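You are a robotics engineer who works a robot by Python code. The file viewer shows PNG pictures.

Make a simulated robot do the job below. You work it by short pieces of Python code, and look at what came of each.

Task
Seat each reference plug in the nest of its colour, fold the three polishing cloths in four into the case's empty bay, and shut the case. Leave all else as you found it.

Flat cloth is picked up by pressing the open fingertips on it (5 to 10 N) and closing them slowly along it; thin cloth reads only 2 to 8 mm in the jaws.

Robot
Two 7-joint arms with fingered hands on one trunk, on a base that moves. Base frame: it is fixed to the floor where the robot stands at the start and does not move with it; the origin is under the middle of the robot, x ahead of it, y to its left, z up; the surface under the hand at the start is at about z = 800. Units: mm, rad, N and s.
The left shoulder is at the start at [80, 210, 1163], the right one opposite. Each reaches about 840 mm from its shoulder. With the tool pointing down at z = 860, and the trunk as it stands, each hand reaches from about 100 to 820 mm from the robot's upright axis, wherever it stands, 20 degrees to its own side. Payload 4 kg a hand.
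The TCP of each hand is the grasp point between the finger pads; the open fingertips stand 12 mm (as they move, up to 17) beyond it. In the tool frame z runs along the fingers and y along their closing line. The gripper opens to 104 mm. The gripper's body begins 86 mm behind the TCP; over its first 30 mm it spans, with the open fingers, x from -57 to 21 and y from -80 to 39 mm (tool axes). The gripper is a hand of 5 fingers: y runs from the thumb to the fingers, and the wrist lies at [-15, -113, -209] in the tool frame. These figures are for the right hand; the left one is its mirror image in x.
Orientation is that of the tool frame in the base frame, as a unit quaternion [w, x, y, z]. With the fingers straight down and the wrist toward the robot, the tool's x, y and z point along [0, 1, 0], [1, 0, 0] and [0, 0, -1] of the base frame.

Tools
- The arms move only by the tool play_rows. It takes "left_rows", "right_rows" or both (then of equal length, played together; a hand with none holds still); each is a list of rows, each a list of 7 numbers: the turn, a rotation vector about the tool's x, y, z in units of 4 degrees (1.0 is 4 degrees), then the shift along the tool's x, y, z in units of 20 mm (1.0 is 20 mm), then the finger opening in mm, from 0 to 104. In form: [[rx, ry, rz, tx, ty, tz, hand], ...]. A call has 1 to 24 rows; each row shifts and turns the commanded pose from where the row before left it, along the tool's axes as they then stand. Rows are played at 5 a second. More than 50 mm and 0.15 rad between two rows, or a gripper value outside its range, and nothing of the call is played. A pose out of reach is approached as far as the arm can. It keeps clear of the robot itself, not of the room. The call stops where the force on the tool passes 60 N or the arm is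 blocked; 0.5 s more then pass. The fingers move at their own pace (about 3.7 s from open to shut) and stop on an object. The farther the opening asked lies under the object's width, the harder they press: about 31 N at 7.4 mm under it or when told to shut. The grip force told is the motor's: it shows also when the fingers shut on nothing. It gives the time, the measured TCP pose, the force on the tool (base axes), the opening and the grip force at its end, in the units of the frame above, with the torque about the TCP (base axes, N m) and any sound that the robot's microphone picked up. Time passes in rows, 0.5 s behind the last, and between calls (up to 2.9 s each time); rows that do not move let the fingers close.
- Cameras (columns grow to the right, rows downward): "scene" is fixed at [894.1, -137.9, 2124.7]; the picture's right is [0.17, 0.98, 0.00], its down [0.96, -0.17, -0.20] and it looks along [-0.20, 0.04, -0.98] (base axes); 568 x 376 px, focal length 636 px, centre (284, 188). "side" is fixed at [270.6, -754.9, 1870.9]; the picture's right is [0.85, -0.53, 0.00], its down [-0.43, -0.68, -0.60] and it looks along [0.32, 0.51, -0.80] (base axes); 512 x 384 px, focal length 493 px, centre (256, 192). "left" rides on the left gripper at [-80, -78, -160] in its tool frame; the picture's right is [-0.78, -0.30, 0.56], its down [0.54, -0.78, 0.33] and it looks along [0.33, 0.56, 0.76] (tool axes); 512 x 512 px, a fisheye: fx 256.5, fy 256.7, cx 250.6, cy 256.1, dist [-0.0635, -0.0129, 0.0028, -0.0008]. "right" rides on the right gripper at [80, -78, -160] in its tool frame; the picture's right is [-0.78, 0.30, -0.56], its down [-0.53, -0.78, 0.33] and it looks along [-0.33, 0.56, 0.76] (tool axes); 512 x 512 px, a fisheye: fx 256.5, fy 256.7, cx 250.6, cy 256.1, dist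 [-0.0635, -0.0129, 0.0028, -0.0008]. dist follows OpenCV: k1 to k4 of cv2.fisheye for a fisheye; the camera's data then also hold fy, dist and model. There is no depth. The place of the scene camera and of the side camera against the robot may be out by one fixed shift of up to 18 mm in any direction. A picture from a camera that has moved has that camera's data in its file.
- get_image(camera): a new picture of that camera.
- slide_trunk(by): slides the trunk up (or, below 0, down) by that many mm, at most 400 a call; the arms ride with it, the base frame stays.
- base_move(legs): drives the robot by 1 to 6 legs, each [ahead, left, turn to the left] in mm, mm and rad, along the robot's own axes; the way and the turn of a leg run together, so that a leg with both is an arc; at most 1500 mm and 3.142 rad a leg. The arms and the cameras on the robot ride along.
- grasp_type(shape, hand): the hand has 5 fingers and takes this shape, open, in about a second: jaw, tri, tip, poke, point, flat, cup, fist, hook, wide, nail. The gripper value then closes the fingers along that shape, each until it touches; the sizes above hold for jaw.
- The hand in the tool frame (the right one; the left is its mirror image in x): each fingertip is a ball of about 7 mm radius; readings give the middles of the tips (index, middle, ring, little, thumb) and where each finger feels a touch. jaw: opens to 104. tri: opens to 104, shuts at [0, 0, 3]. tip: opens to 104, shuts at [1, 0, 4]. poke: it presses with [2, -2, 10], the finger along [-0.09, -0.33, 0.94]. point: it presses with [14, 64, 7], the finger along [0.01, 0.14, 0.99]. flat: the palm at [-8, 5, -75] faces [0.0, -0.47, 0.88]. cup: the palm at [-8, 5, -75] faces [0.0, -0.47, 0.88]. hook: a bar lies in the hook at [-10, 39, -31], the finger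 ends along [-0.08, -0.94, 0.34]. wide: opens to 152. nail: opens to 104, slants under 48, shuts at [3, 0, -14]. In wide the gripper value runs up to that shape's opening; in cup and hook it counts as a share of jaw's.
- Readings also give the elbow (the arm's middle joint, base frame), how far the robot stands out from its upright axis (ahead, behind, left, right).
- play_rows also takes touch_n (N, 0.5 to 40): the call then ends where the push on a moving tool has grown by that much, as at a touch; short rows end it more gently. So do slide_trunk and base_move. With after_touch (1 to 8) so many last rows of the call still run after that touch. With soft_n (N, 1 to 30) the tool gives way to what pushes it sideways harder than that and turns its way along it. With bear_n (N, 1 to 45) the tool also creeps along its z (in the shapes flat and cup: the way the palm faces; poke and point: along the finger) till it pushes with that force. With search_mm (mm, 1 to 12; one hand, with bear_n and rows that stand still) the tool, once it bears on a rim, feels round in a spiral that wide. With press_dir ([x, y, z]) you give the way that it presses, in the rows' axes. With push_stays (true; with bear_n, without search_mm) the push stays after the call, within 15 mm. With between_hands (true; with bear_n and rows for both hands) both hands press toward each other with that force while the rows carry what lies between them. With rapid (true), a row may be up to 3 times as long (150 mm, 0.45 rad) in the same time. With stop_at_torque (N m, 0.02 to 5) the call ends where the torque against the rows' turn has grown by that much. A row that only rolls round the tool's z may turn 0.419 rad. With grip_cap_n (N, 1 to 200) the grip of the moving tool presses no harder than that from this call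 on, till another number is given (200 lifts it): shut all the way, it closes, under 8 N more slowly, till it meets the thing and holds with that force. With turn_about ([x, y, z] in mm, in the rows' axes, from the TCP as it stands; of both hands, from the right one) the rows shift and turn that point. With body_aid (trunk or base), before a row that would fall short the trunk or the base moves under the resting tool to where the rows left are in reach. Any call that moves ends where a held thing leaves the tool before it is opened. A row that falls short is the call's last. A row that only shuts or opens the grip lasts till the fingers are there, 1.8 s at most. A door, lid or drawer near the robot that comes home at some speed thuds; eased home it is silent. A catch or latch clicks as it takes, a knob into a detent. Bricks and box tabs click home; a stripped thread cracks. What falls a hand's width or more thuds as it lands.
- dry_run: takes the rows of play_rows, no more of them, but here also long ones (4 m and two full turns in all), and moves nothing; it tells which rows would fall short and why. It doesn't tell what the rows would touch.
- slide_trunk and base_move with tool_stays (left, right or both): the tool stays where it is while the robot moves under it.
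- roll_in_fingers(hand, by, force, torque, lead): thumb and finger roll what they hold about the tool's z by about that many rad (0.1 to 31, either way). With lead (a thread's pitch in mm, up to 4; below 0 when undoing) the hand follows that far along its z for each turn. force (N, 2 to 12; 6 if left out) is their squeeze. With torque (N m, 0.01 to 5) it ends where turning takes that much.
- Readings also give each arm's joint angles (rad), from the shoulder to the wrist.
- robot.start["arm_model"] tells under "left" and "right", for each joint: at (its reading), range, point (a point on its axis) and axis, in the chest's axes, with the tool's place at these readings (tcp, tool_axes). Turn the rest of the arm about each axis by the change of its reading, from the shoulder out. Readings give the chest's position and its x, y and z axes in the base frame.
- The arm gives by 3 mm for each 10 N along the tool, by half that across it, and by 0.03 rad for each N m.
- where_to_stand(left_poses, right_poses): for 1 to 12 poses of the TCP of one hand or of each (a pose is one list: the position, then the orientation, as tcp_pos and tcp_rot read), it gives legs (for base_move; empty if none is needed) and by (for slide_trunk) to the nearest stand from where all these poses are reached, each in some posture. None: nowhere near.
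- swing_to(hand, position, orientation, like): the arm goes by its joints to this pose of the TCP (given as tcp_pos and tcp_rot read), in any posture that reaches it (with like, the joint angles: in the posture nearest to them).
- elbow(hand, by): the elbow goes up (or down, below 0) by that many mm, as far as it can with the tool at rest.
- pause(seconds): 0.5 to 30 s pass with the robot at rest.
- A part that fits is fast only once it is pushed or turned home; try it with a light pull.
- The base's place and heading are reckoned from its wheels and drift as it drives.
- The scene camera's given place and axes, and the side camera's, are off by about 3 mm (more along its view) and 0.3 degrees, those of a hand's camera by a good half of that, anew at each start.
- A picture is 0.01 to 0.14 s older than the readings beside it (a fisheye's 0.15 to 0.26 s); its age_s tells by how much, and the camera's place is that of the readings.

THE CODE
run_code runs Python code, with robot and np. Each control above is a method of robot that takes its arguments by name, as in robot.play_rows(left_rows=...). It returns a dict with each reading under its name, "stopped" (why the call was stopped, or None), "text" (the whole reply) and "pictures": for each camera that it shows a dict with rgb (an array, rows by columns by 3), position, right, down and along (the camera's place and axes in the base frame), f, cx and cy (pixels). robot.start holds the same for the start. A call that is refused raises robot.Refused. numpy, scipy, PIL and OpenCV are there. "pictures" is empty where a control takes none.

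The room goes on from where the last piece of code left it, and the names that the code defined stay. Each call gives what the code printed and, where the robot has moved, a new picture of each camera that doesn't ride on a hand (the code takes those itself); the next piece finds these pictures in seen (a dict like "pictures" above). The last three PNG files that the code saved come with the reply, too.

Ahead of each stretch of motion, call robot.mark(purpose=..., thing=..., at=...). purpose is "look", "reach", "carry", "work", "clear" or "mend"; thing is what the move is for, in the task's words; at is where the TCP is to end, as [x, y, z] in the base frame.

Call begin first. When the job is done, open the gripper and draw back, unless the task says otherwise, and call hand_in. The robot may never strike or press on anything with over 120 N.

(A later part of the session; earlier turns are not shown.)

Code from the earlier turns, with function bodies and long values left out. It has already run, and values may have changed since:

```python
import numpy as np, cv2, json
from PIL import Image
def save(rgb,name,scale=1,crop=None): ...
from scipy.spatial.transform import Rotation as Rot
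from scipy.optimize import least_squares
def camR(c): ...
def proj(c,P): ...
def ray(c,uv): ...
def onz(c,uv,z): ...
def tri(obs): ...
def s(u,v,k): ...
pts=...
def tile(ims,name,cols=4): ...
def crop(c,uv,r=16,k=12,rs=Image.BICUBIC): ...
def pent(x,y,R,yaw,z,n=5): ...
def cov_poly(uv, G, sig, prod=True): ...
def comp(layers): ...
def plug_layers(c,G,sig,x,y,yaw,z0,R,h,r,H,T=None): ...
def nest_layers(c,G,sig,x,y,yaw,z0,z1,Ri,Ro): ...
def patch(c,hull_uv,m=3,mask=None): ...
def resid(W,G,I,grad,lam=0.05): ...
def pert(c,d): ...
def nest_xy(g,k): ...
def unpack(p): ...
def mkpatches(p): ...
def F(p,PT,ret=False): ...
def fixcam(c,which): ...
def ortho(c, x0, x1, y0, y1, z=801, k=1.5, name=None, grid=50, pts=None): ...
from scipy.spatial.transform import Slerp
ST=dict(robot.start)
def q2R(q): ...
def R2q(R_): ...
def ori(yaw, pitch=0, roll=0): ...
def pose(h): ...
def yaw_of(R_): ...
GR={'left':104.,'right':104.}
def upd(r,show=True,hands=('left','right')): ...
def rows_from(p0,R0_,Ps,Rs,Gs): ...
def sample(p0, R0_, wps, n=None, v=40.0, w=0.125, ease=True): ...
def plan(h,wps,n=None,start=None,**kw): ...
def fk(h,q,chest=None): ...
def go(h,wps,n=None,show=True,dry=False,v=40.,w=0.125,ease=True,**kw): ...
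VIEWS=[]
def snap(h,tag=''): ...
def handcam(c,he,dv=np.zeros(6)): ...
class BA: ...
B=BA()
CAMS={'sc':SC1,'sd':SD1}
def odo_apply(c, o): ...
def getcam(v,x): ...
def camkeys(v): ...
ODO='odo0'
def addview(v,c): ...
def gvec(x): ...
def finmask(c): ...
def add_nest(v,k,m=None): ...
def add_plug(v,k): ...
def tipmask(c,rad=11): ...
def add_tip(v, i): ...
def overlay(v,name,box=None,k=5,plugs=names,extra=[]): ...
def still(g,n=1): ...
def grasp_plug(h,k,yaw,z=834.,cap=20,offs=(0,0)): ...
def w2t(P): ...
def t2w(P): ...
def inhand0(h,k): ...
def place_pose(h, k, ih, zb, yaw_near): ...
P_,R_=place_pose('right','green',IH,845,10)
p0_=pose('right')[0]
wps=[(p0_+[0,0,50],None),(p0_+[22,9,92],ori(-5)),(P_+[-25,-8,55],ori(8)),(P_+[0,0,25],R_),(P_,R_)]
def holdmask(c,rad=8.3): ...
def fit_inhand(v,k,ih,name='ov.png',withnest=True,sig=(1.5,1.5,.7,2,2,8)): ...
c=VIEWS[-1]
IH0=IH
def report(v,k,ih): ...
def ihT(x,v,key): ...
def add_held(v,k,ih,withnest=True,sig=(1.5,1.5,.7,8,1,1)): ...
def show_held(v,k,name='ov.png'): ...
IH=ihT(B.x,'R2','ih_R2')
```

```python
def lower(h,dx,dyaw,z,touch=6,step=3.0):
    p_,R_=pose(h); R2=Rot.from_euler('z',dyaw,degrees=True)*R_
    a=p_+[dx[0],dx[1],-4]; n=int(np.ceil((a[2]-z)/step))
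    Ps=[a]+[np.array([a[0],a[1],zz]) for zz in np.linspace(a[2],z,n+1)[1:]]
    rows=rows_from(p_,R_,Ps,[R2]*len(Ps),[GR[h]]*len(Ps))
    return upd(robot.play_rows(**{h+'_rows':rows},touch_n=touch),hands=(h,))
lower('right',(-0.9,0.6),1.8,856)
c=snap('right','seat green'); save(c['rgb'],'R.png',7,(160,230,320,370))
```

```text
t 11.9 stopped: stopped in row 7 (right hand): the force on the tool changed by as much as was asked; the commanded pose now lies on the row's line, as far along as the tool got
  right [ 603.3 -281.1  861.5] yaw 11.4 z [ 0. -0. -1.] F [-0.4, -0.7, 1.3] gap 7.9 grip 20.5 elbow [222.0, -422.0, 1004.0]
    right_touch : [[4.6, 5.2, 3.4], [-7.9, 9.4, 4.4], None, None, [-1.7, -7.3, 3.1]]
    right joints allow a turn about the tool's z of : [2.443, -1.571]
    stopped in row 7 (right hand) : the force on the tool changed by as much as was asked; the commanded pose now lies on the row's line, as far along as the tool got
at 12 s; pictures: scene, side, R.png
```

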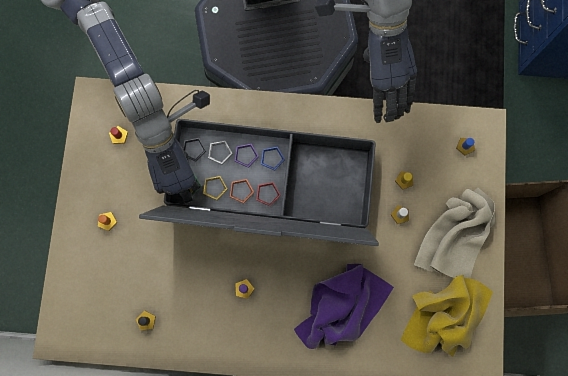

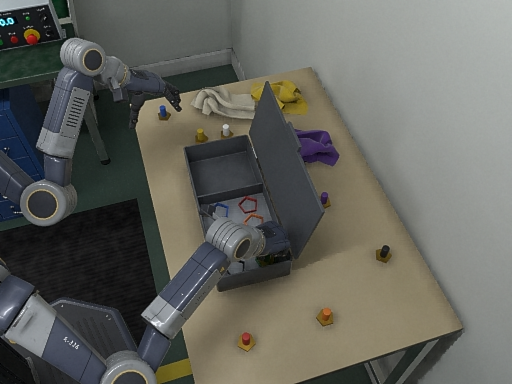

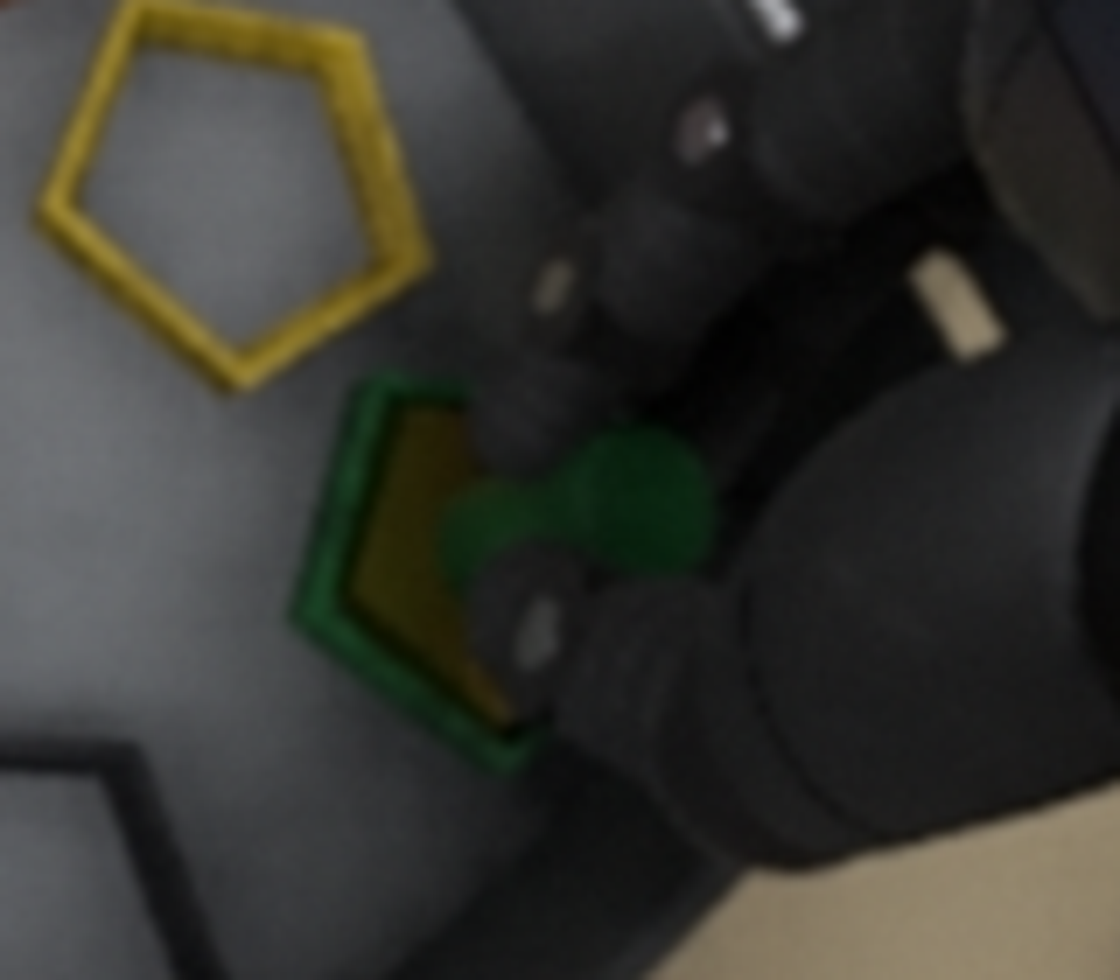

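```python
robot.mark(purpose='work',thing='green reference plug',at=[603,-281,860])
r=upd(robot.play_rows(right_rows=still(0,4),bear_n=12),hands=('right',))
c=snap('right','seat green2'); save(c['rgb'],'R.png',7,(160,230,320,370)); print(ST['right_fingertips'])
```

```text
t 12.8 stopped: None
  right [ 603.4 -280.9  860.5] yaw 11.4 z [ 0.01 -0.   -1.  ] F [-0.7, -0.8, 11.5] gap 9.0 grip 19.9 elbow [221.0, -421.0, 1002.0]
    left_mean force : [-0.49, 1.46, -1.85]
    right_mean force : [-0.83, -0.53, 7.81]
    right_touch : [[4.4, 5.6, 2.2], [-6.1, 10.5, 3.6], None, None, [-0.7, -7.0, 2.2]]
    right joints allow a turn about the tool's z of : [2.443, -1.571]
[[7.2, 6.9, 2.9], [-7.9, 12.9, 3.2], [-25.6, -4.7, -66.5], [-36.9, -4.8, -70.3], [-0.1, -11.8, 2.0]]
at 13 s; pictures: scene, side, R.png
```

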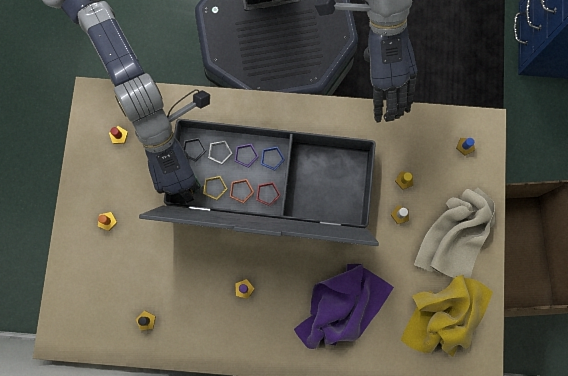

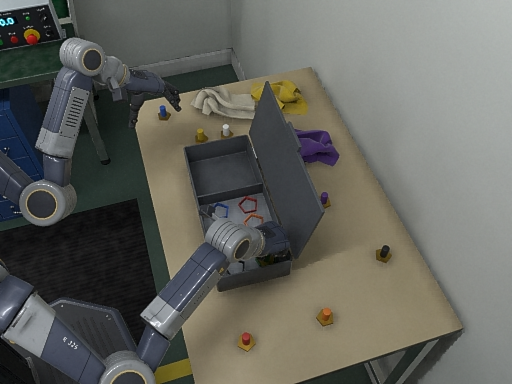

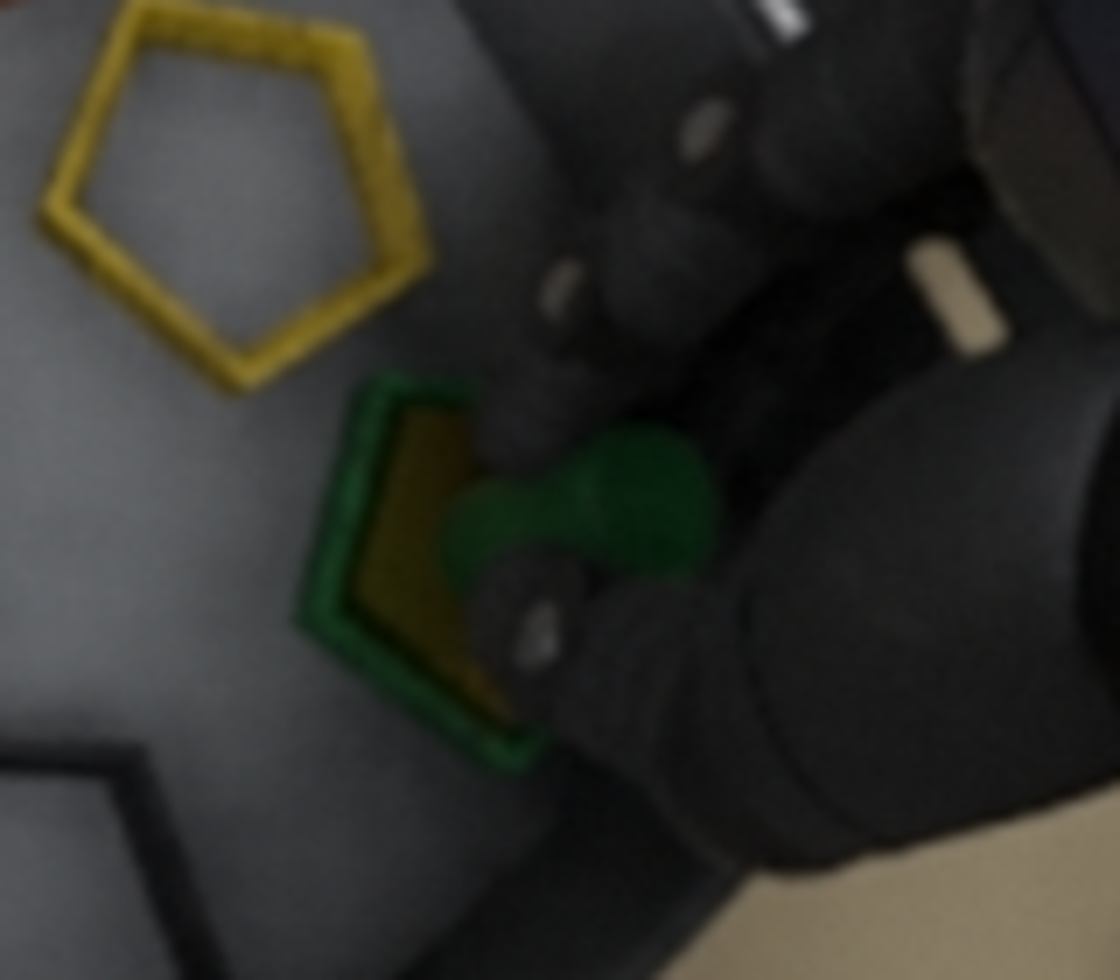

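```python
gC=gvec(B.x); C0=np.array([gC[0],gC[1],0]); CU=np.array([np.sin(gC[2]),-np.cos(gC[2]),0]); CV=np.array([np.cos(gC[2]),np.sin(gC[2]),0])
def w2c(P): P=np.array(P,float)-C0; return np.stack([P@CU,P@CV,P[...,2]],-1)   # case frame: u depth, v left
def c2w(q): q=np.array(q,float); return C0+q[...,0:1]*CU+q[...,1:2]*CV+q[...,2:3]*np.array([0,0,1.])
cs=dict(sc=getcam('sc',B.x),sd=getcam('sd',B.x),L=getcam('L0',B.x),R=getcam('R0',B.x),R1=getcam('R1',B.x)); sc_=dict(sc=3,sd=3,L=2.5,R=2.5,R1=2.5)
pp=dict(lidTL=pts['lidTL'],lidTR=dict(pts['lidTR'],R1=(922,132)),FL=pts['caseFL'],BL=pts['caseBL'],FR=dict(pts['caseFR'],R1=(445,645)),
 BR=dict(sc=(492,609),sd=(873,783),R1=(655,368)),FRb=dict(R=(496,772),sd=(660,874),R1=(390,702)),hingeR=dict(R1=(667,357),sd=(885,778)),hingeL=dict(L=(703,463),R=(358,199),sd=(748,402)),
 tabL=dict(L=(780,112),R=(667,118),sd=(866,366)),tabR=dict(L=(899,79),R=(758,191),sd=(898,442)),divB=dict(L=(944,395),R=(466,333),R1=(313,147),sd=(786,549)),divF=dict(R=(272,428),sd=(596,592),sc=(875,402)),
 bayBL=dict(L=(755,522),R=(329,262),sd=(741,453)))
for n,o in pp.items():
    P_,e=tri([(cs[k],np.array(o[k])/sc_[k]-.5) for k in o]); print(n,P_,w2c(P_),np.abs(e).max().round(1))
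for n,uv in dict(FR=(228,230),FL=(1518,327),BR=(100,1075)).items(): P_=onz(cs['sc'],np.array(uv)/3-.5,800.5); print(n,P_,w2c(P_))
```

```text
lidTL [ 813.64   42.58 1042.38] [ 144.53  289.56 1042.38] 0.4
lidTR [ 696.79 -348.73 1044.7 ] [ 145.18 -118.82 1044.7 ] 0.9
FL [591.14 105.87 869.89] [-86.78 286.18 869.89] 1.3
BL [760.99  57.68 865.62] [ 89.75 288.88 865.62] 0.7
FR [ 473.74 -280.32  870.07] [ -88.13 -117.47  870.07] 1.0
BR [ 640.88 -332.13  868.31] [  86.86 -119.01  868.31] 0.9
FRb [ 475.86 -280.99  800.15] [ -85.9  -117.49  800.15] 1.0
hingeR [ 647.26 -334.94  873.48] [  93.77 -119.86  873.48] 0.1
hingeL [765.3   54.5  874.64] [ 94.8  287.07 874.64] 1.2
tabL [ 766.85 -116.34 1062.05] [ 145.42  123.9  1062.05] 0.4
tabR [ 744.41 -191.79 1062.16] [ 145.64   45.18 1062.16] 0.8
divB [ 704.37 -106.69  865.05] [ 82.82 115.17 865.05] 0.6
divF [546.43 -59.55 865.67] [-82.01 114.89 865.67] 1.5
bayBL [754.37  52.8  807.16] [ 84.82 282.3  807.16] 0.8
FR [ 314.62 -494.37  800.5 ] [-178.95 -368.24  800.5 ]
FL [551.76 414.7  800.5 ] [-213.33  570.62  800.5 ]
BR [ 894.78 -643.08  800.5 ] [ 419.47 -343.77  800.5 ]
at 13 s; pictures: none, as the robot has not moved
```

```python
TA=np.radians(-14.5); T0=np.array([315,-493.5,0]); TU=np.array([np.cos(TA),np.sin(TA),0]); TV=np.array([-np.sin(TA),np.cos(TA),0]); TZ=800.5
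def w2tb(P): P=np.array(P,float)-T0; return np.stack([P@TU,P@TV,P[...,2]],-1)
def tb2w(q): q=np.array(q,float); return T0+q[...,0:1]*TU+q[...,1:2]*TV+q[...,2:3]*np.array([0,0,1.])
def sdbox(q,lo,hi):
    d_=np.maximum(np.array(lo)-q,q-np.array(hi)); return np.linalg.norm(np.maximum(d_,0),axis=-1)+np.minimum(d_.max(-1),0)
LIDA=106.
def sdf(P):
    q=w2c(P); o={}
    o['front']=sdbox(q,[-88,-119,800],[-82,288,870]); o['back']=sdbox(q,[82,-119,800],[89,288,870])
    o['rwall']=sdbox(q,[-88,-119,800],[88,-112,870]); o['lwall']=sdbox(q,[-88,282,800],[88,288,870]); o['div']=sdbox(q,[-88,112,800],[88,119,866])
    a=np.radians(LIDA); e=np.array([-np.cos(a),0,np.sin(a)]); n=np.array([np.sin(a),0,np.cos(a)]); r_=q-[92,0,872]
    l=np.stack([r_@e,r_[...,1],r_@n],-1)
    o['lid']=np.minimum(sdbox(l,[0,-120,0],[181,290,7]),sdbox(l,[0,44,0],[200,125,7]))
    tq=w2tb(P); o['table']=sdbox(tq,[0,0,760],[600,939,TZ]); o['wall']=605-tq[...,0]
    return o
def hand_spheres(h,gap,shape=None):
    shape=shape or ST[h+'_shape']; y=gap/2+7; S=[]
    fing={'tri':[7.7,-9.5],'tip':[3],'nail':[3],'jaw':[6,-11,-28,-43]}[shape]
    for x in fing:
        dz=-16 if x<-40 else 0; yk=min(y+16,67)
        S+=[(x,y,4+dz,7),(x,(y+yk)/2+2,-10+dz,8),(x,yk,-28+dz,9),(x,(yk+30)/2,-52+dz/2,10)]
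    for x,z in((-10,-20),(-27,-23),(-43,-35)):
        if not any(abs(x-f)<5 for f in fing): S+=[(x,20,z,9),(x,0,z-8,8),(x,28,z-25,10)]
    S+=[(0,-y,3,7.5),(0,-min(y+12,60),-12,9),(0,-min(y+26,60),-30,12),(0,-min(y+26,58),-55,15),(0,-50,-85,22)]
    for x in(6,-17,-42): S+=[(x,24,-76,16),(x,-5,-98,20),(x*.7-5,-35,-118,24)]
    S+=[(-15,-62,-142,40),(-15,-85,-172,40),(-15,-113,-209,50),(86,-88,-173,26),(55,-95,-185,14)]
    S=np.array(S,float)
    if h=='left': S[:,0]*=-1
    return S
def check(h,Ps,Rs,gaps,extra=None,skip=(),shape=None):
    best={}
    for i,(p_,R_,g_) in enumerate(zip(Ps,Rs,gaps)):
        S=hand_spheres(h,g_,shape)
        if extra is not None: S=np.vstack([S,extra])
        W=t2w(R_.apply(S[:,:3])+p_)
        for k,d_ in sdf(W).items():
            if k in skip: continue
            d_=d_-S[:,3]; j=d_.argmin()
            if k not in best or d_[j]<best[k][0]: best[k]=(round(float(d_[j]),1),i,tuple(int(x) for x in S[j,:3]))
    return {k:v for k,v in best.items() if v[0]<30}
def run(h,wps,pre=[],post=[],n=None,v=40.,w=.125,dry=False,extra=None,minclear=3,skip=(),gap=None,**kw):
    rows,Ps,Rs=plan(h,wps,n,v=v,w=w)
    ck=check(h,Ps,Rs,[gap or max(r_[6],12) for r_ in rows],extra,skip); rows=pre+rows+post
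    dr=robot.dry_run(**{h+'_rows':rows[:24]})['text'].split('\n')
    print(len(rows),'rows; clear',ck,'|',[x for x in dr if 'fingertips' not in x])
    if dry: return
    assert all(v_[0]>=minclear for v_ in ck.values()) and dr[0]=='every row is in reach' and len(rows)<=24
    r=robot.play_rows(**{h+'_rows':rows},**kw); GR[h]=rows[-1][6]; upd(r,True,hands=(h,))
    print('  err',pose(h)[0]-Ps[-1],np.degrees((Rs[-1].inv()*pose(h)[1]).as_rotvec()))
    return r
def plugspheres(h): 
    return np.array([[(-2.5 if h=='right' else 2.5)+16*np.cos(a),1+16*np.sin(a),30,4] for a in np.arange(8)*np.pi/4])
robot.mark(purpose='clear',thing='green reference plug',at=[603,-281,905])
upd(robot.play_rows(right_rows=[[0,0,0,0,0,-0.1,28.]]+still(28)),hands=('right',)); GR['right']=28
p0_=pose('right')[0]; X,Y,_=B.x['p_red']
robot.mark(purpose='reach',thing='red reference plug',at=[float(X),float(Y),834])
run('right',[(p0_+[0,0,30],None,28),(p0_+[-25,-25,55],ori(13),40),([X+25,Y+28,900],ori(24),40),([X,Y+2,868],ori(26),40)],v=35)
c=snap('right','pre red'); save(c['rgb'],'R.png',2.5)
```

```text
t 13.7 stopped: None
  right [ 603.4 -281.   855.8] yaw 11.4 z [ 0.  0. -1.] F [0.8, 0.5, 0.6] gap 21.6 grip 0.1 elbow [221.0, -420.0, 1001.0]
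    right joints allow a turn about the tool's z of : [2.443, -1.571]
10 rows; clear {'back': (8.1, 0, (-9, 31, -10)), 'rwall': (9.4, 0, (0, -33, -12)), 'lid': (15.6, 0, (-9, 37, -28))} | ['every row is in reach']
t 16.2 stopped: None
  right [ 466.5 -416.6  869.1] yaw 26.2 z [ 0. -0. -1.] F [0.5, 0.3, 1.5] gap 39.2 grip 0.0 elbow [86.1, -451.0, 983.0]
    right joints allow a turn about the tool's z of : [1.92, -2.443]
  err [ 0.43 -0.71  1.1 ] [-0.06 -0.1  -0.24]
at 16 s; pictures: scene, side, R.png
```

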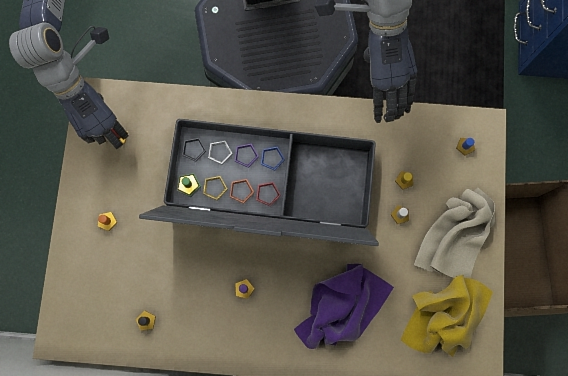

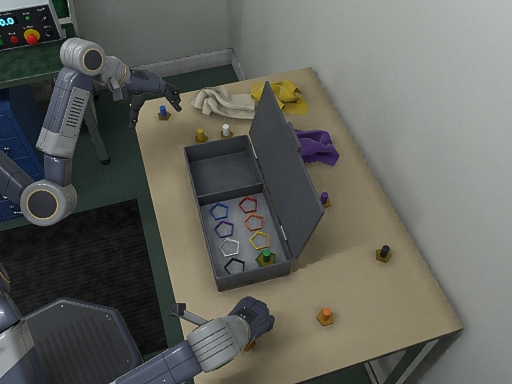

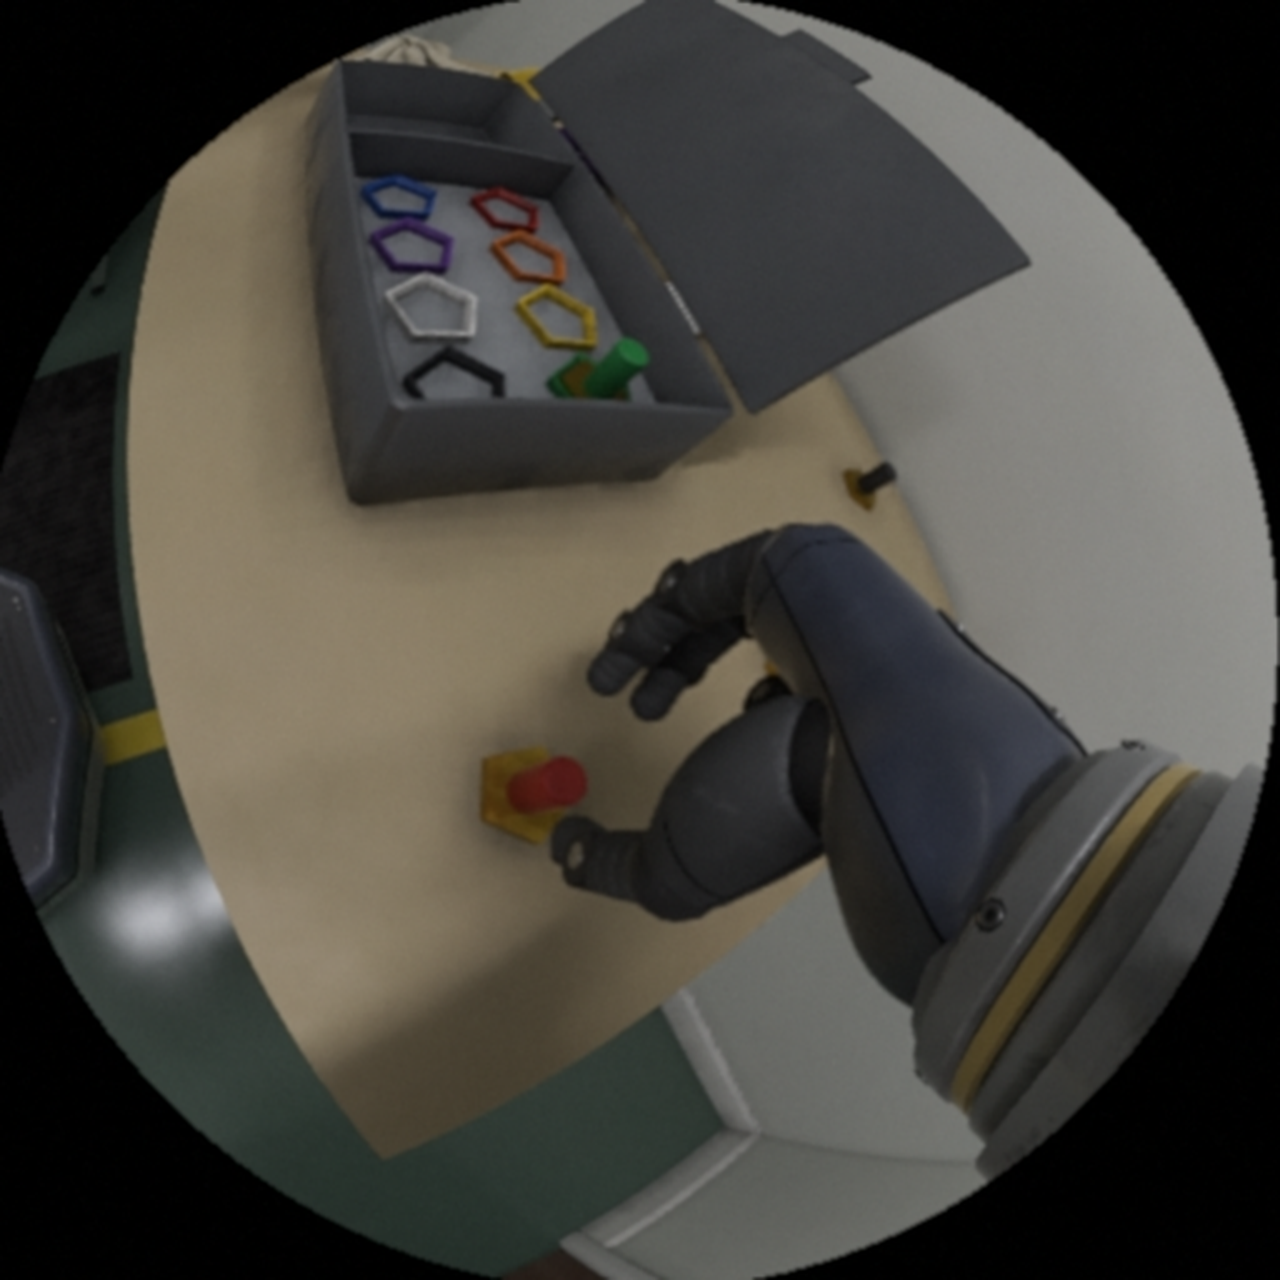

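```python
def look_plug(h,k,nests=[]):
    c=VIEWS[-1]; v='%s%d'%(h[0].upper(),len(VIEWS)); addview(v,c); tipmask(c); old=B.x['p_'+k].copy()
    add_plug(v,k)
    for n_ in nests: add_nest(v,n_)
    B.solve(it=5); print(v,'plug',k,B.x['p_'+k],'was',old,'dv',B.x['dv_'+v],'ps',B.x['ps']); return v
NAT={'right':np.array([-2.4,1.0,0]),'left':np.array([2.4,1.0,0])}
def grasp_plug(h,k,yaw,z=834.,cap=20,v=None):
    X,Y,_=B.x['p_'+k]; R_=ori(yaw)
    tgt=w2t(np.array([X,Y,z]))-R_.apply(NAT[h])
    if v: tgt[:2]-=B.x['dv_'+v][:2]
    rows,Ps,Rs=plan(h,[(tgt,R_,GR[h])],n=4)
    rows+=still(0,2)
    r=robot.play_rows(**{h+'_rows':rows},grip_cap_n=cap); GR[h]=0; upd(r,hands=(h,)); print(' tgt',tgt,'tips',ST[h+'_fingertips'])
    assert ST[h+'_finger_gap']>4 and sum(t is not None for t in r[h+'_touch'])>=2
    X,Y,a=B.x['p_'+k]; p_,R_=pose(h)
    return NAT[h]+[0,0,p_[2]-TZ], R_.inv()*Rot.from_euler('z',a-B.x[ODO][2],degrees=True)
def look_held(h,k,ih,nests):
    c=snap(h,'hover '+k); v='%s%d'%(h[0].upper(),len(VIEWS)); addview(v,c)
    for n_ in nests: add_nest(v,n_)
    B.solve(free=['dv_'+v,ODO],it=4)
    add_held(v,k,ih,sig=(1,1,.7,8,1,1)); B.solve(it=5)
    print(v,'ih',B.x['ih_'+v],'dv',B.x['dv_'+v],'he',B.x['he_'+h],'ns',B.x['ns'],'ps',B.x['ps'])
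    ih=ihT(B.x,v,'ih_'+v); e=report(v,k,ih); show_held(v,k); return v,ih,e
v=look_plug('right','red',['white','yellow','purple','orange'])
IH=grasp_plug('right','red',26,v=v)
P_,R_=place_pose('right','red',IH,843,0); print(P_,yaw_of(R_)); p0_=pose('right')[0]
robot.mark(purpose='carry',thing='red reference plug',at=[float(P_[0]),float(P_[1]),861])
run('right',[(p0_+[0,0,45],None),(p0_+[30,55,92],ori(20)),(P_+[-45,-55,52],R_),(P_+[0,0,25],R_),(P_,R_)],extra=plugspheres('right'))
v,IH,e=look_held('right','red',IH,['blue','purple'])
save(VIEWS[-1]['rgb'],'R.png',2)
```

```text
R8 plug red [ 466.6  -418.77   30.32] was [ 466.07 -417.89   30.18] dv [-0.2   0.57 -0.15  0.04  0.01  0.06] ps [799.59  20.73   5.68   8.3   37.37]
t 19.3 stopped: None
  right [ 464.3 -417.3  834.2] yaw 26.2 z [ 0. -0. -1.] F [-0.2, 0.7, 1.1] gap 9.7 grip 14.8 elbow [80.0, -437.0, 966.0]
    left_mean force : [-0.45, 1.14, -0.84]
    right_mean force : [-0.23, 0.48, 1.04]
    right_touch : [[4.9, 5.2, 2.0], [-7.8, 7.4, 4.2], None, None, [0.3, -9.5, 3.2]]
    right joints allow a turn about the tool's z of : [2.094, -2.443]
 tgt [ 464.85 -417.62  834.  ] tips [[8.8, 7.3, 2.8], [-9.9, 10.6, 4.2], [-24.6, -7.2, -60.4], [-35.9, -8.4, -66.6], [0.9, -13.9, 1.6]]
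[ 651.94 -122.95  876.69] -2.7582120041608453
14 rows; clear {'back': (18.1, 13, (-9, 23, -10)), 'rwall': (23.6, 5, (13, 1, 30)), 'div': (10.2, 12, (13, 1, 30)), 'lid': (23.4, 13, (-9, 29, -28)), 'table': (14.4, 0, (13, 1, 30))} | ['every row is in reach']
t 22.6 stopped: None
  right [ 654.  -123.7  876.4] yaw -3.0 z [-0.01 -0.   -1.  ] F [-0.5, 0.6, 0.7] gap 9.4 grip 20.0 elbow [326.0, -330.0, 1037.0]
    right_touch : [[4.8, 3.9, 2.9], [-8.1, 7.5, 4.2], None, None, [-0.6, -8.1, 1.2]]
    right joints allow a turn about the tool's z of : [1.396, -1.571]
  err [ 2.06 -0.75 -0.29] [ 0.28 -0.01  0.24]
R9 ih [-3.45 -0.56 33.62 95.03  1.82 -0.9 ] dv [-0.4   0.46 -0.25  0.06  0.03 -0.02] he [-2.25  1.05 -1.9   0.14 -0.16  0.16] ns [826.53 833.14  22.64  26.55] ps [799.63  20.72   5.68   8.29  37.52]
plug bottom - nest [-0.81 -0.73 15.88] dyaw -9.3 axis [0.04 0.02 1.  ]
at 23 s; pictures: scene, side, ov.png, R.png
```

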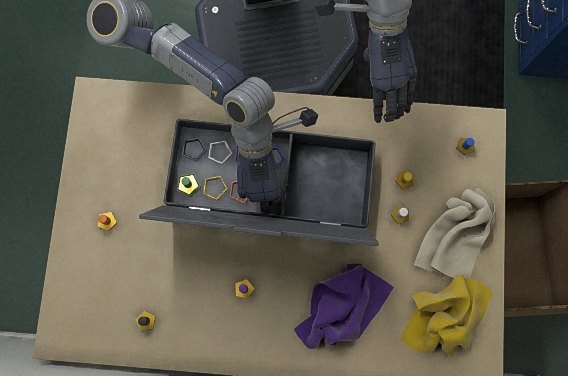

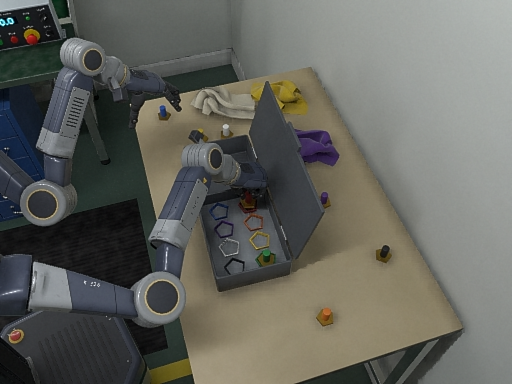

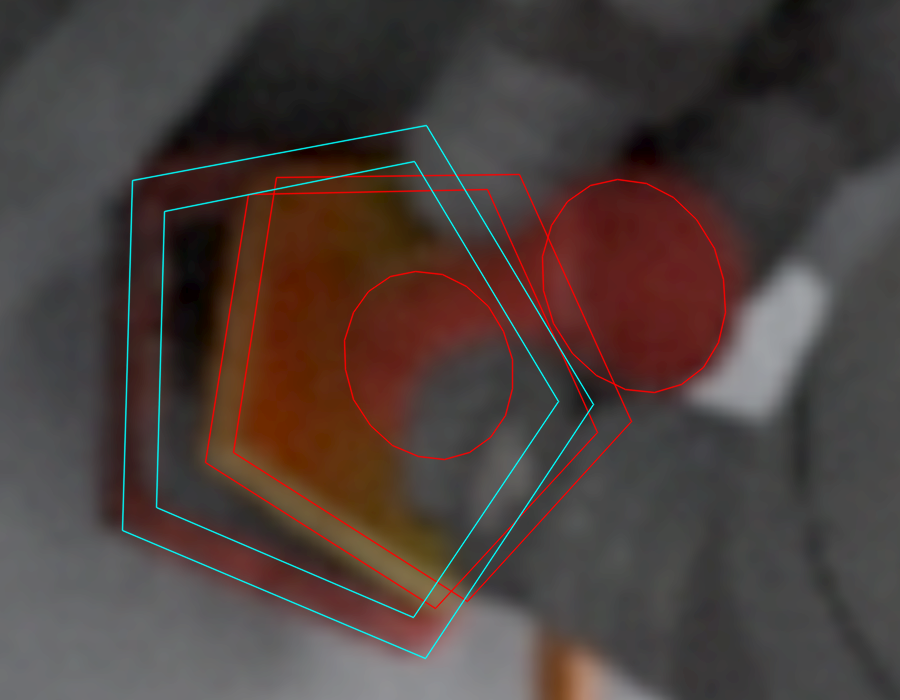

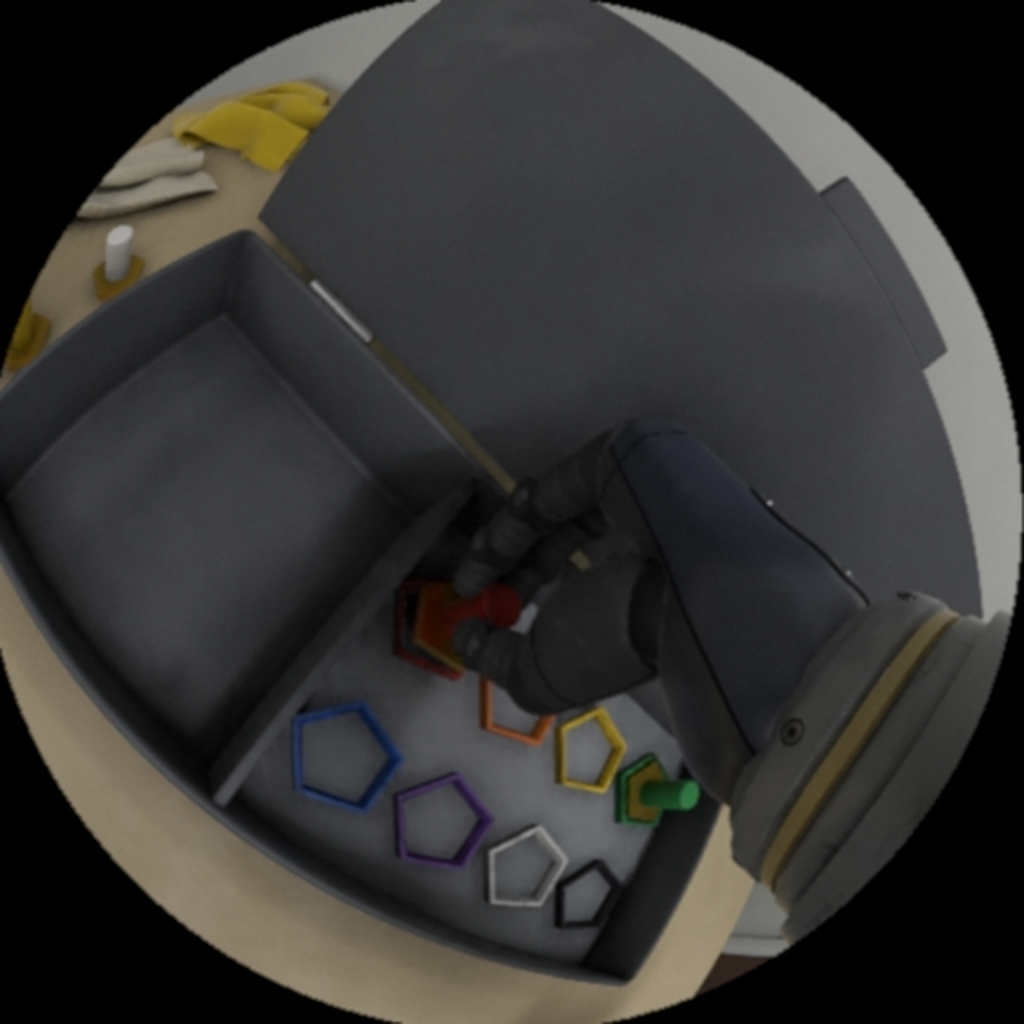

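```python
FLOOR=TZ+27.4
def seat(h,k,ih,e,touch=6,extra_dz=3.5):
    p_,R_=pose(h); dR=Rot.from_euler('z',-e[1],degrees=True); pb=R_.apply(ih[0])
    exy=Rot.from_euler('z',-B.x[ODO][2],degrees=True).apply([e[0][0],e[0][1],0])
    a=p_+pb-dR.apply(pb)-exy; R2=dR*R_; zs=FLOOR+ih[0][2]
    n1=max(1,int(np.ceil(abs(e[1])/5)))
    sl=Slerp([0,1],Rot.concatenate([R_,R2])); Ps=[p_+(a-p_)*(i+1)/n1-[0,0,3*(i+1)/n1] for i in range(n1)]; Rs=[sl((i+1)/n1) for i in range(n1)]
    z1=Ps[-1][2]; n=int(np.ceil((z1-(zs-extra_dz))/3.5))
    for zz in np.linspace(z1,zs-extra_dz,n+1)[1:]: Ps.append(np.array([a[0],a[1],zz])); Rs.append(R2)
    print('clear',check(h,Ps,Rs,[12]*len(Ps)),'open',check(h,Ps[-2:-1],Rs[-1:],[26]))
    r=upd(robot.play_rows(**{h+'_rows':rows_from(p_,R_,Ps,Rs,[0]*len(Ps))},touch_n=touch),hands=(h,))
    print('expected seat z %.1f, got %.1f'%(zs,pose(h)[0][2]),'xy err',pose(h)[0][:2]-a[:2])
    c=snap(h,'seat '+k); u,v_=proj(c,pose(h)[0]+[0,0,-20])[0]
    Image.fromarray((255*np.clip(c['rgb']/170.,0,1)**.7).astype(np.uint8)).crop([int(x) for x in(u-60,v_-50,u+60,v_+50)]).resize((840,700),Image.BICUBIC).save('seat.png')
seat('right','red',IH,e)
```

```text
clear {'back': (8.4, 6, (-27, 20, -23)), 'div': (2.8, 6, (7, 23, -10)), 'lid': (12.0, 6, (-43, 28, -60))} open {'back': (3.2, 0, (-9, 30, -10)), 'div': (1.3, 0, (7, 30, -10)), 'lid': (10.7, 0, (-9, 36, -28))}
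t 24.9 stopped: stopped in row 7 (right hand): the force on the tool changed by as much as was asked; the commanded pose now lies on the row's line, as far along as the tool got
  right [ 653.7 -123.3  861.8] yaw 6.2 z [-0. -0. -1.] F [-1.0, -1.8, 2.9] gap 9.0 grip 19.9 elbow [317.0, -337.0, 1028.0]
    right_touch : [[4.3, 4.1, 2.3], [-6.4, 6.9, 4.3], None, None, [-0.7, -8.9, 2.0]]
    right joints allow a turn about the tool's z of : [1.571, -1.396]
    stopped in row 7 (right hand) : the force on the tool changed by as much as was asked; the commanded pose now lies on the row's line, as far along as the tool got
expected seat z 861.5, got 861.8 xy err [-0.53 -0.43]
at 25 s; pictures: scene, side, seat.png
```

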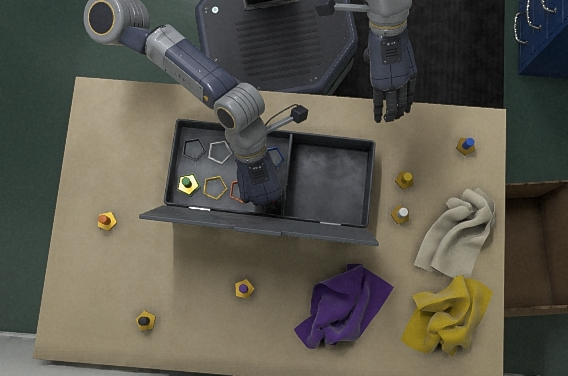

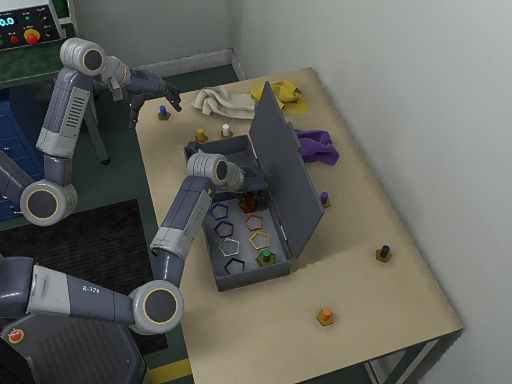

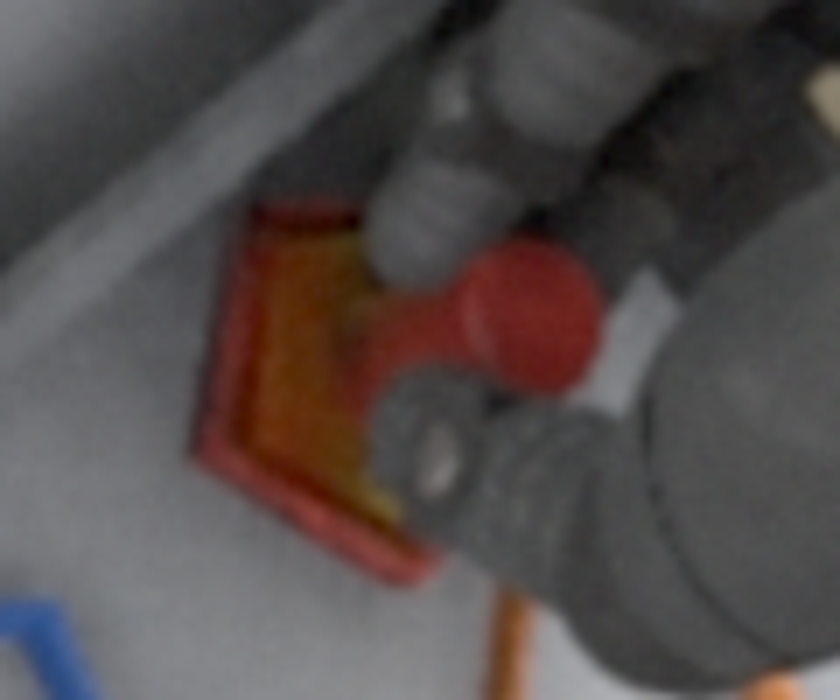

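```python
def release(h,k,g=24):
    p_=pose(h)[0]; robot.mark(purpose='clear',thing=k+' reference plug',at=[float(p_[0]),float(p_[1]),900])
    upd(robot.play_rows(**{h+'_rows':still(g,2)}),hands=(h,)); GR[h]=g
def reach_mark(k):
    X,Y,_=B.x['p_'+k]; P_=w2t([X,Y,834]); robot.mark(purpose='reach',thing=k+' reference plug',at=[float(x) for x in P_]); return P_[0],P_[1]
release('right','red')
p0_=pose('right')[0]; X,Y=reach_mark('orange')
run('right',[(p0_+[0,0,30],None,24),(p0_+[-25,-50,50],ori(0),40),(c2w([45,-150,912]),ori(-8),40),([X-12,Y+10,890],ori(-10),40),([X-1,Y+2,868],ori(-10),40)],minclear=1)
c=snap('right','pre orange'); save(c['rgb'],'R.png',2)
v=look_plug('right','orange',[])
```

```text
t 26.6 stopped: None
  right [ 654.  -122.9  861. ] yaw 6.2 z [-0. -0. -1.] F [0.2, -0.8, 1.6] gap 24.5 grip 0.1 elbow [317.0, -337.0, 1028.0]
    left_mean force : [0.43, 1.81, -1.5]
    right_mean force : [-0.36, -1.06, 2.28]
    right joints allow a turn about the tool's z of : [1.571, -1.396]
13 rows; clear {'back': (12.1, 0, (-9, 29, -10)), 'div': (6.7, 0, (7, 19, 4)), 'lid': (15.9, 0, (-9, 35, -28))} | ['every row is in reach']
t 29.8 stopped: None
  right [ 646.2 -463.9  868.4] yaw -9.8 z [-0. -0. -1.] F [0.5, -0.8, 1.7] gap 40.0 grip 0.0 elbow [232.0, -437.0, 1038.0]
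    right joints allow a turn about the tool's z of : [1.571, -0.873]
  err [ 0.23 -0.55  0.4 ] [-0.01 -0.16 -0.18]
R11 plug orange [ 646.73 -465.46    2.95] was [ 646.97 -465.35    2.78] dv [ 0.2   0.28 -0.17  0.03 -0.01  0.01] ps [799.84  20.75   5.67   8.29  37.55]
at 30 s; pictures: scene, side, R.png
```

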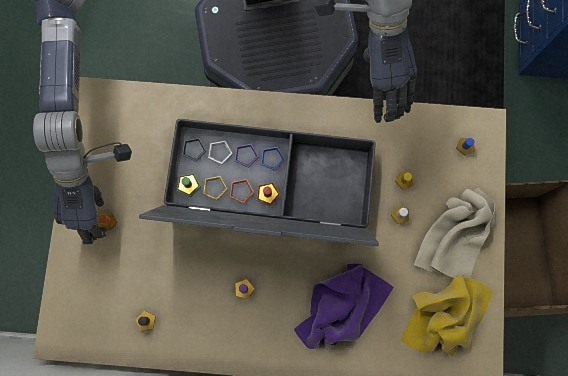

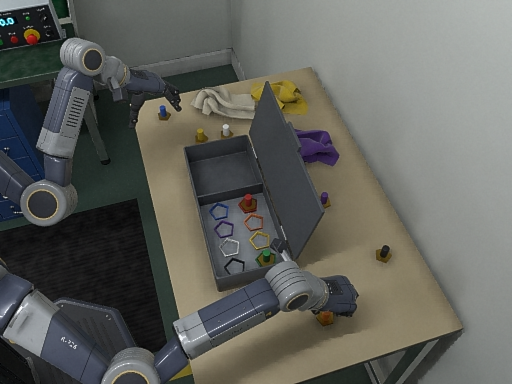

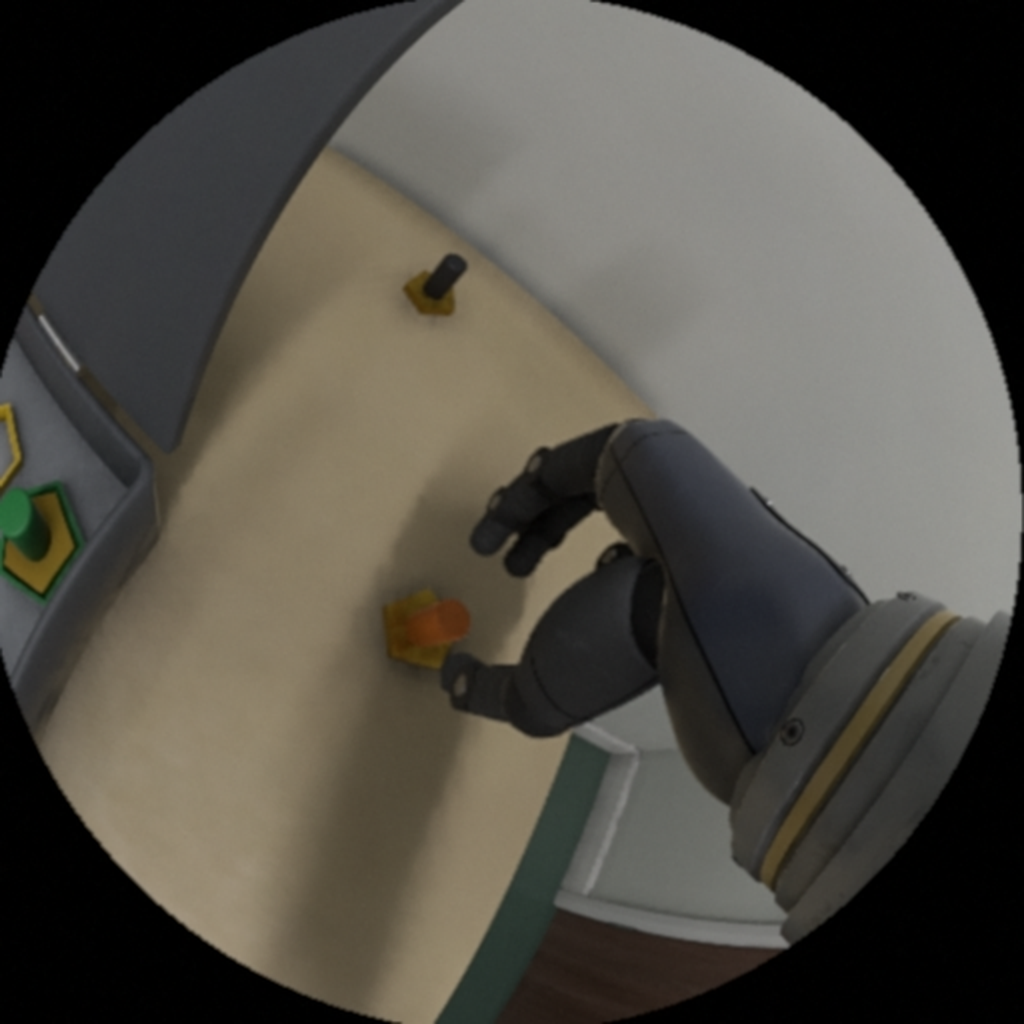

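```python
NAT={'right':np.array([-1.3,0.,0]),'left':np.array([1.3,0.,0])}
def held0(h,ih): return np.array([-2.6 if h=='right' else 2.6,0.2,ih[0][2]]),ih[1]
IH=held0('right',grasp_plug('right','orange',-10,v=v))
P_,R_=place_pose('right','orange',IH,843,-10); print(P_,yaw_of(R_)); p0_=pose('right')[0]
robot.mark(purpose='carry',thing='orange reference plug',at=[float(P_[0]),float(P_[1]),861])
run('right',[(p0_+[-5,0,40],None),(c2w([50,-170,922]),R_),(c2w([32,-20,925]),R_),(P_+[0,0,22],R_),(P_,R_)],extra=plugspheres('right'))
v,IH,e=look_held('right','orange',IH,['blue','purple','white'])
```

```text
t 33.2 stopped: None
  right [ 647.3 -464.6  833.7] yaw -10.1 z [-0.  0. -1.] F [-0.7, 0.6, 0.3] gap 8.3 grip 19.3 elbow [232.0, -429.0, 1024.0]
    left_mean force : [0.03, 1.58, -0.71]
    right_mean force : [-0.46, 0.28, 0.26]
    right_touch : [[6.6, 2.7, 2.7], [-6.4, 5.8, 3.8], None, None, [-0.8, -9.4, 2.3]]
    right joints allow a turn about the tool's z of : [1.571, -0.698]
 tgt [ 646.76 -464.47  834.  ] tips [[9.9, 6.0, 3.6], [-9.0, 9.7, 4.0], [-24.2, -6.5, -62.8], [-36.1, -7.6, -67.8], [-0.3, -13.5, 2.2]]
[ 637.88 -175.97  876.2 ] -11.898023648813945
12 rows; clear {'back': (17.1, 11, (-9, 23, -10)), 'rwall': (19.4, 5, (13, 1, 30)), 'lid': (22.1, 11, (-9, 29, -28)), 'table': (14.8, 0, (-2, 17, 30))} | ['every row is in reach']
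t 36.1 stopped: None
  right [ 637.  -175.2  876.7] yaw -11.6 z [-0. -0. -1.] F [1.4, -1.1, 1.0] gap 7.9 grip 19.8 elbow [304.0, -357.0, 1027.0]
    right_touch : [[5.3, 4.2, 3.9], [-8.0, 7.1, 2.6], None, None, [0.1, -8.3, 2.5]]
    right joints allow a turn about the tool's z of : [1.571, -1.92]
  err [-0.88  0.77  0.5 ] [-0.02 -0.16 -0.29]
R12 ih [-3.13 -1.3  33.1  74.6   2.06 -0.67] dv [ 0.48 -0.06 -0.68  0.06 -0.05  0.04] he [-2.63  1.24 -1.78  0.1  -0.03  0.14] ns [826.89 833.55  22.63  26.56] ps [799.94  20.74   5.74   8.28  37.71]
plug bottom - nest [-1.84  0.57 15.98] dyaw 2.6 axis [0.04 0.01 1.  ]
at 36 s; pictures: scene, side, ov.png
```

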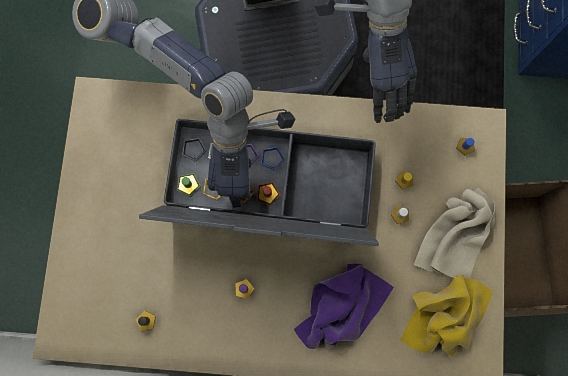

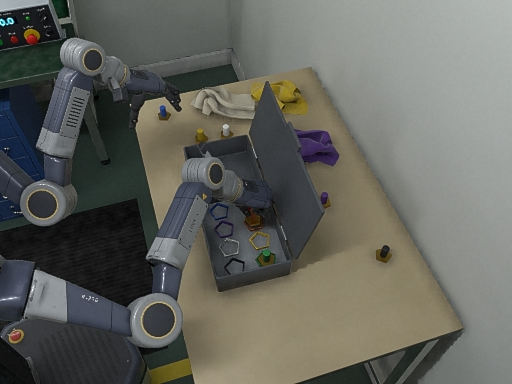

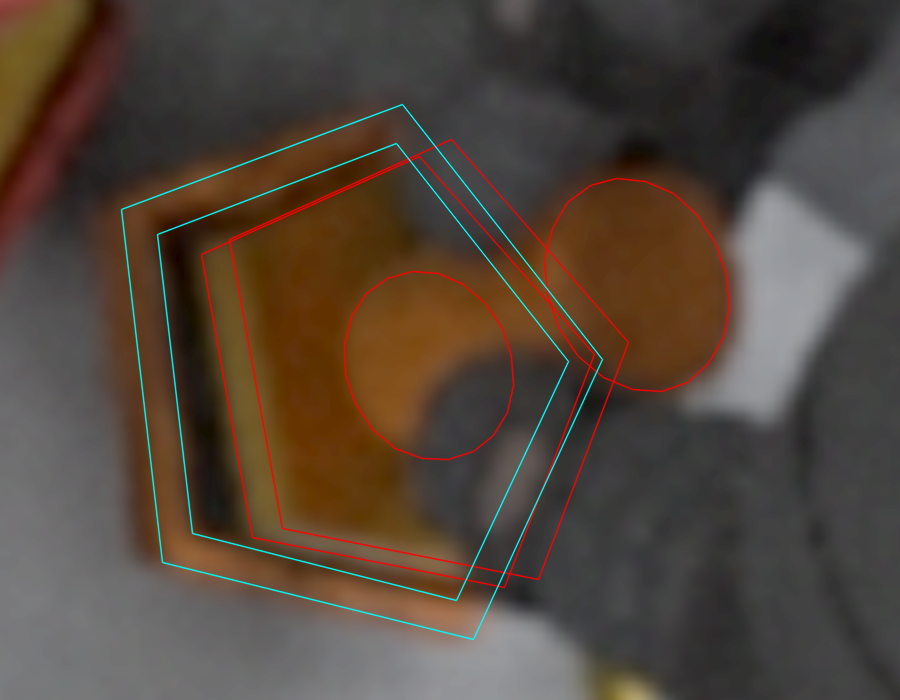

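```python
seat('right','orange',IH,e)
```

```text
clear {'back': (10.5, 4, (-9, 23, -10)), 'lid': (16.3, 5, (-9, 29, -28))} open {'back': (3.5, 0, (-9, 30, -10)), 'lid': (10.5, 0, (-9, 36, -28))}
t 37.8 stopped: stopped in row 6 (right hand): the force on the tool changed by as much as was asked; the commanded pose now lies on the row's line, as far along as the tool got
  right [ 639.6 -176.3  867.2] yaw -14.3 z [-0.01  0.   -1.  ] F [0.8, 0.4, 0.9] gap 6.5 grip 20.5 elbow [305.0, -351.0, 1022.0]
    right_touch : [[5.3, 3.3, 3.7], [-6.8, 7.1, 3.8], None, None, [0.3, -9.9, 3.2]]
    right joints allow a turn about the tool's z of : [1.571, -1.92]
    stopped in row 6 (right hand) : the force on the tool changed by as much as was asked; the commanded pose now lies on the row's line, as far along as the tool got
expected seat z 861.0, got 867.2 xy err [ 0.63 -0.43]
at 38 s; pictures: scene, side, seat.png
```

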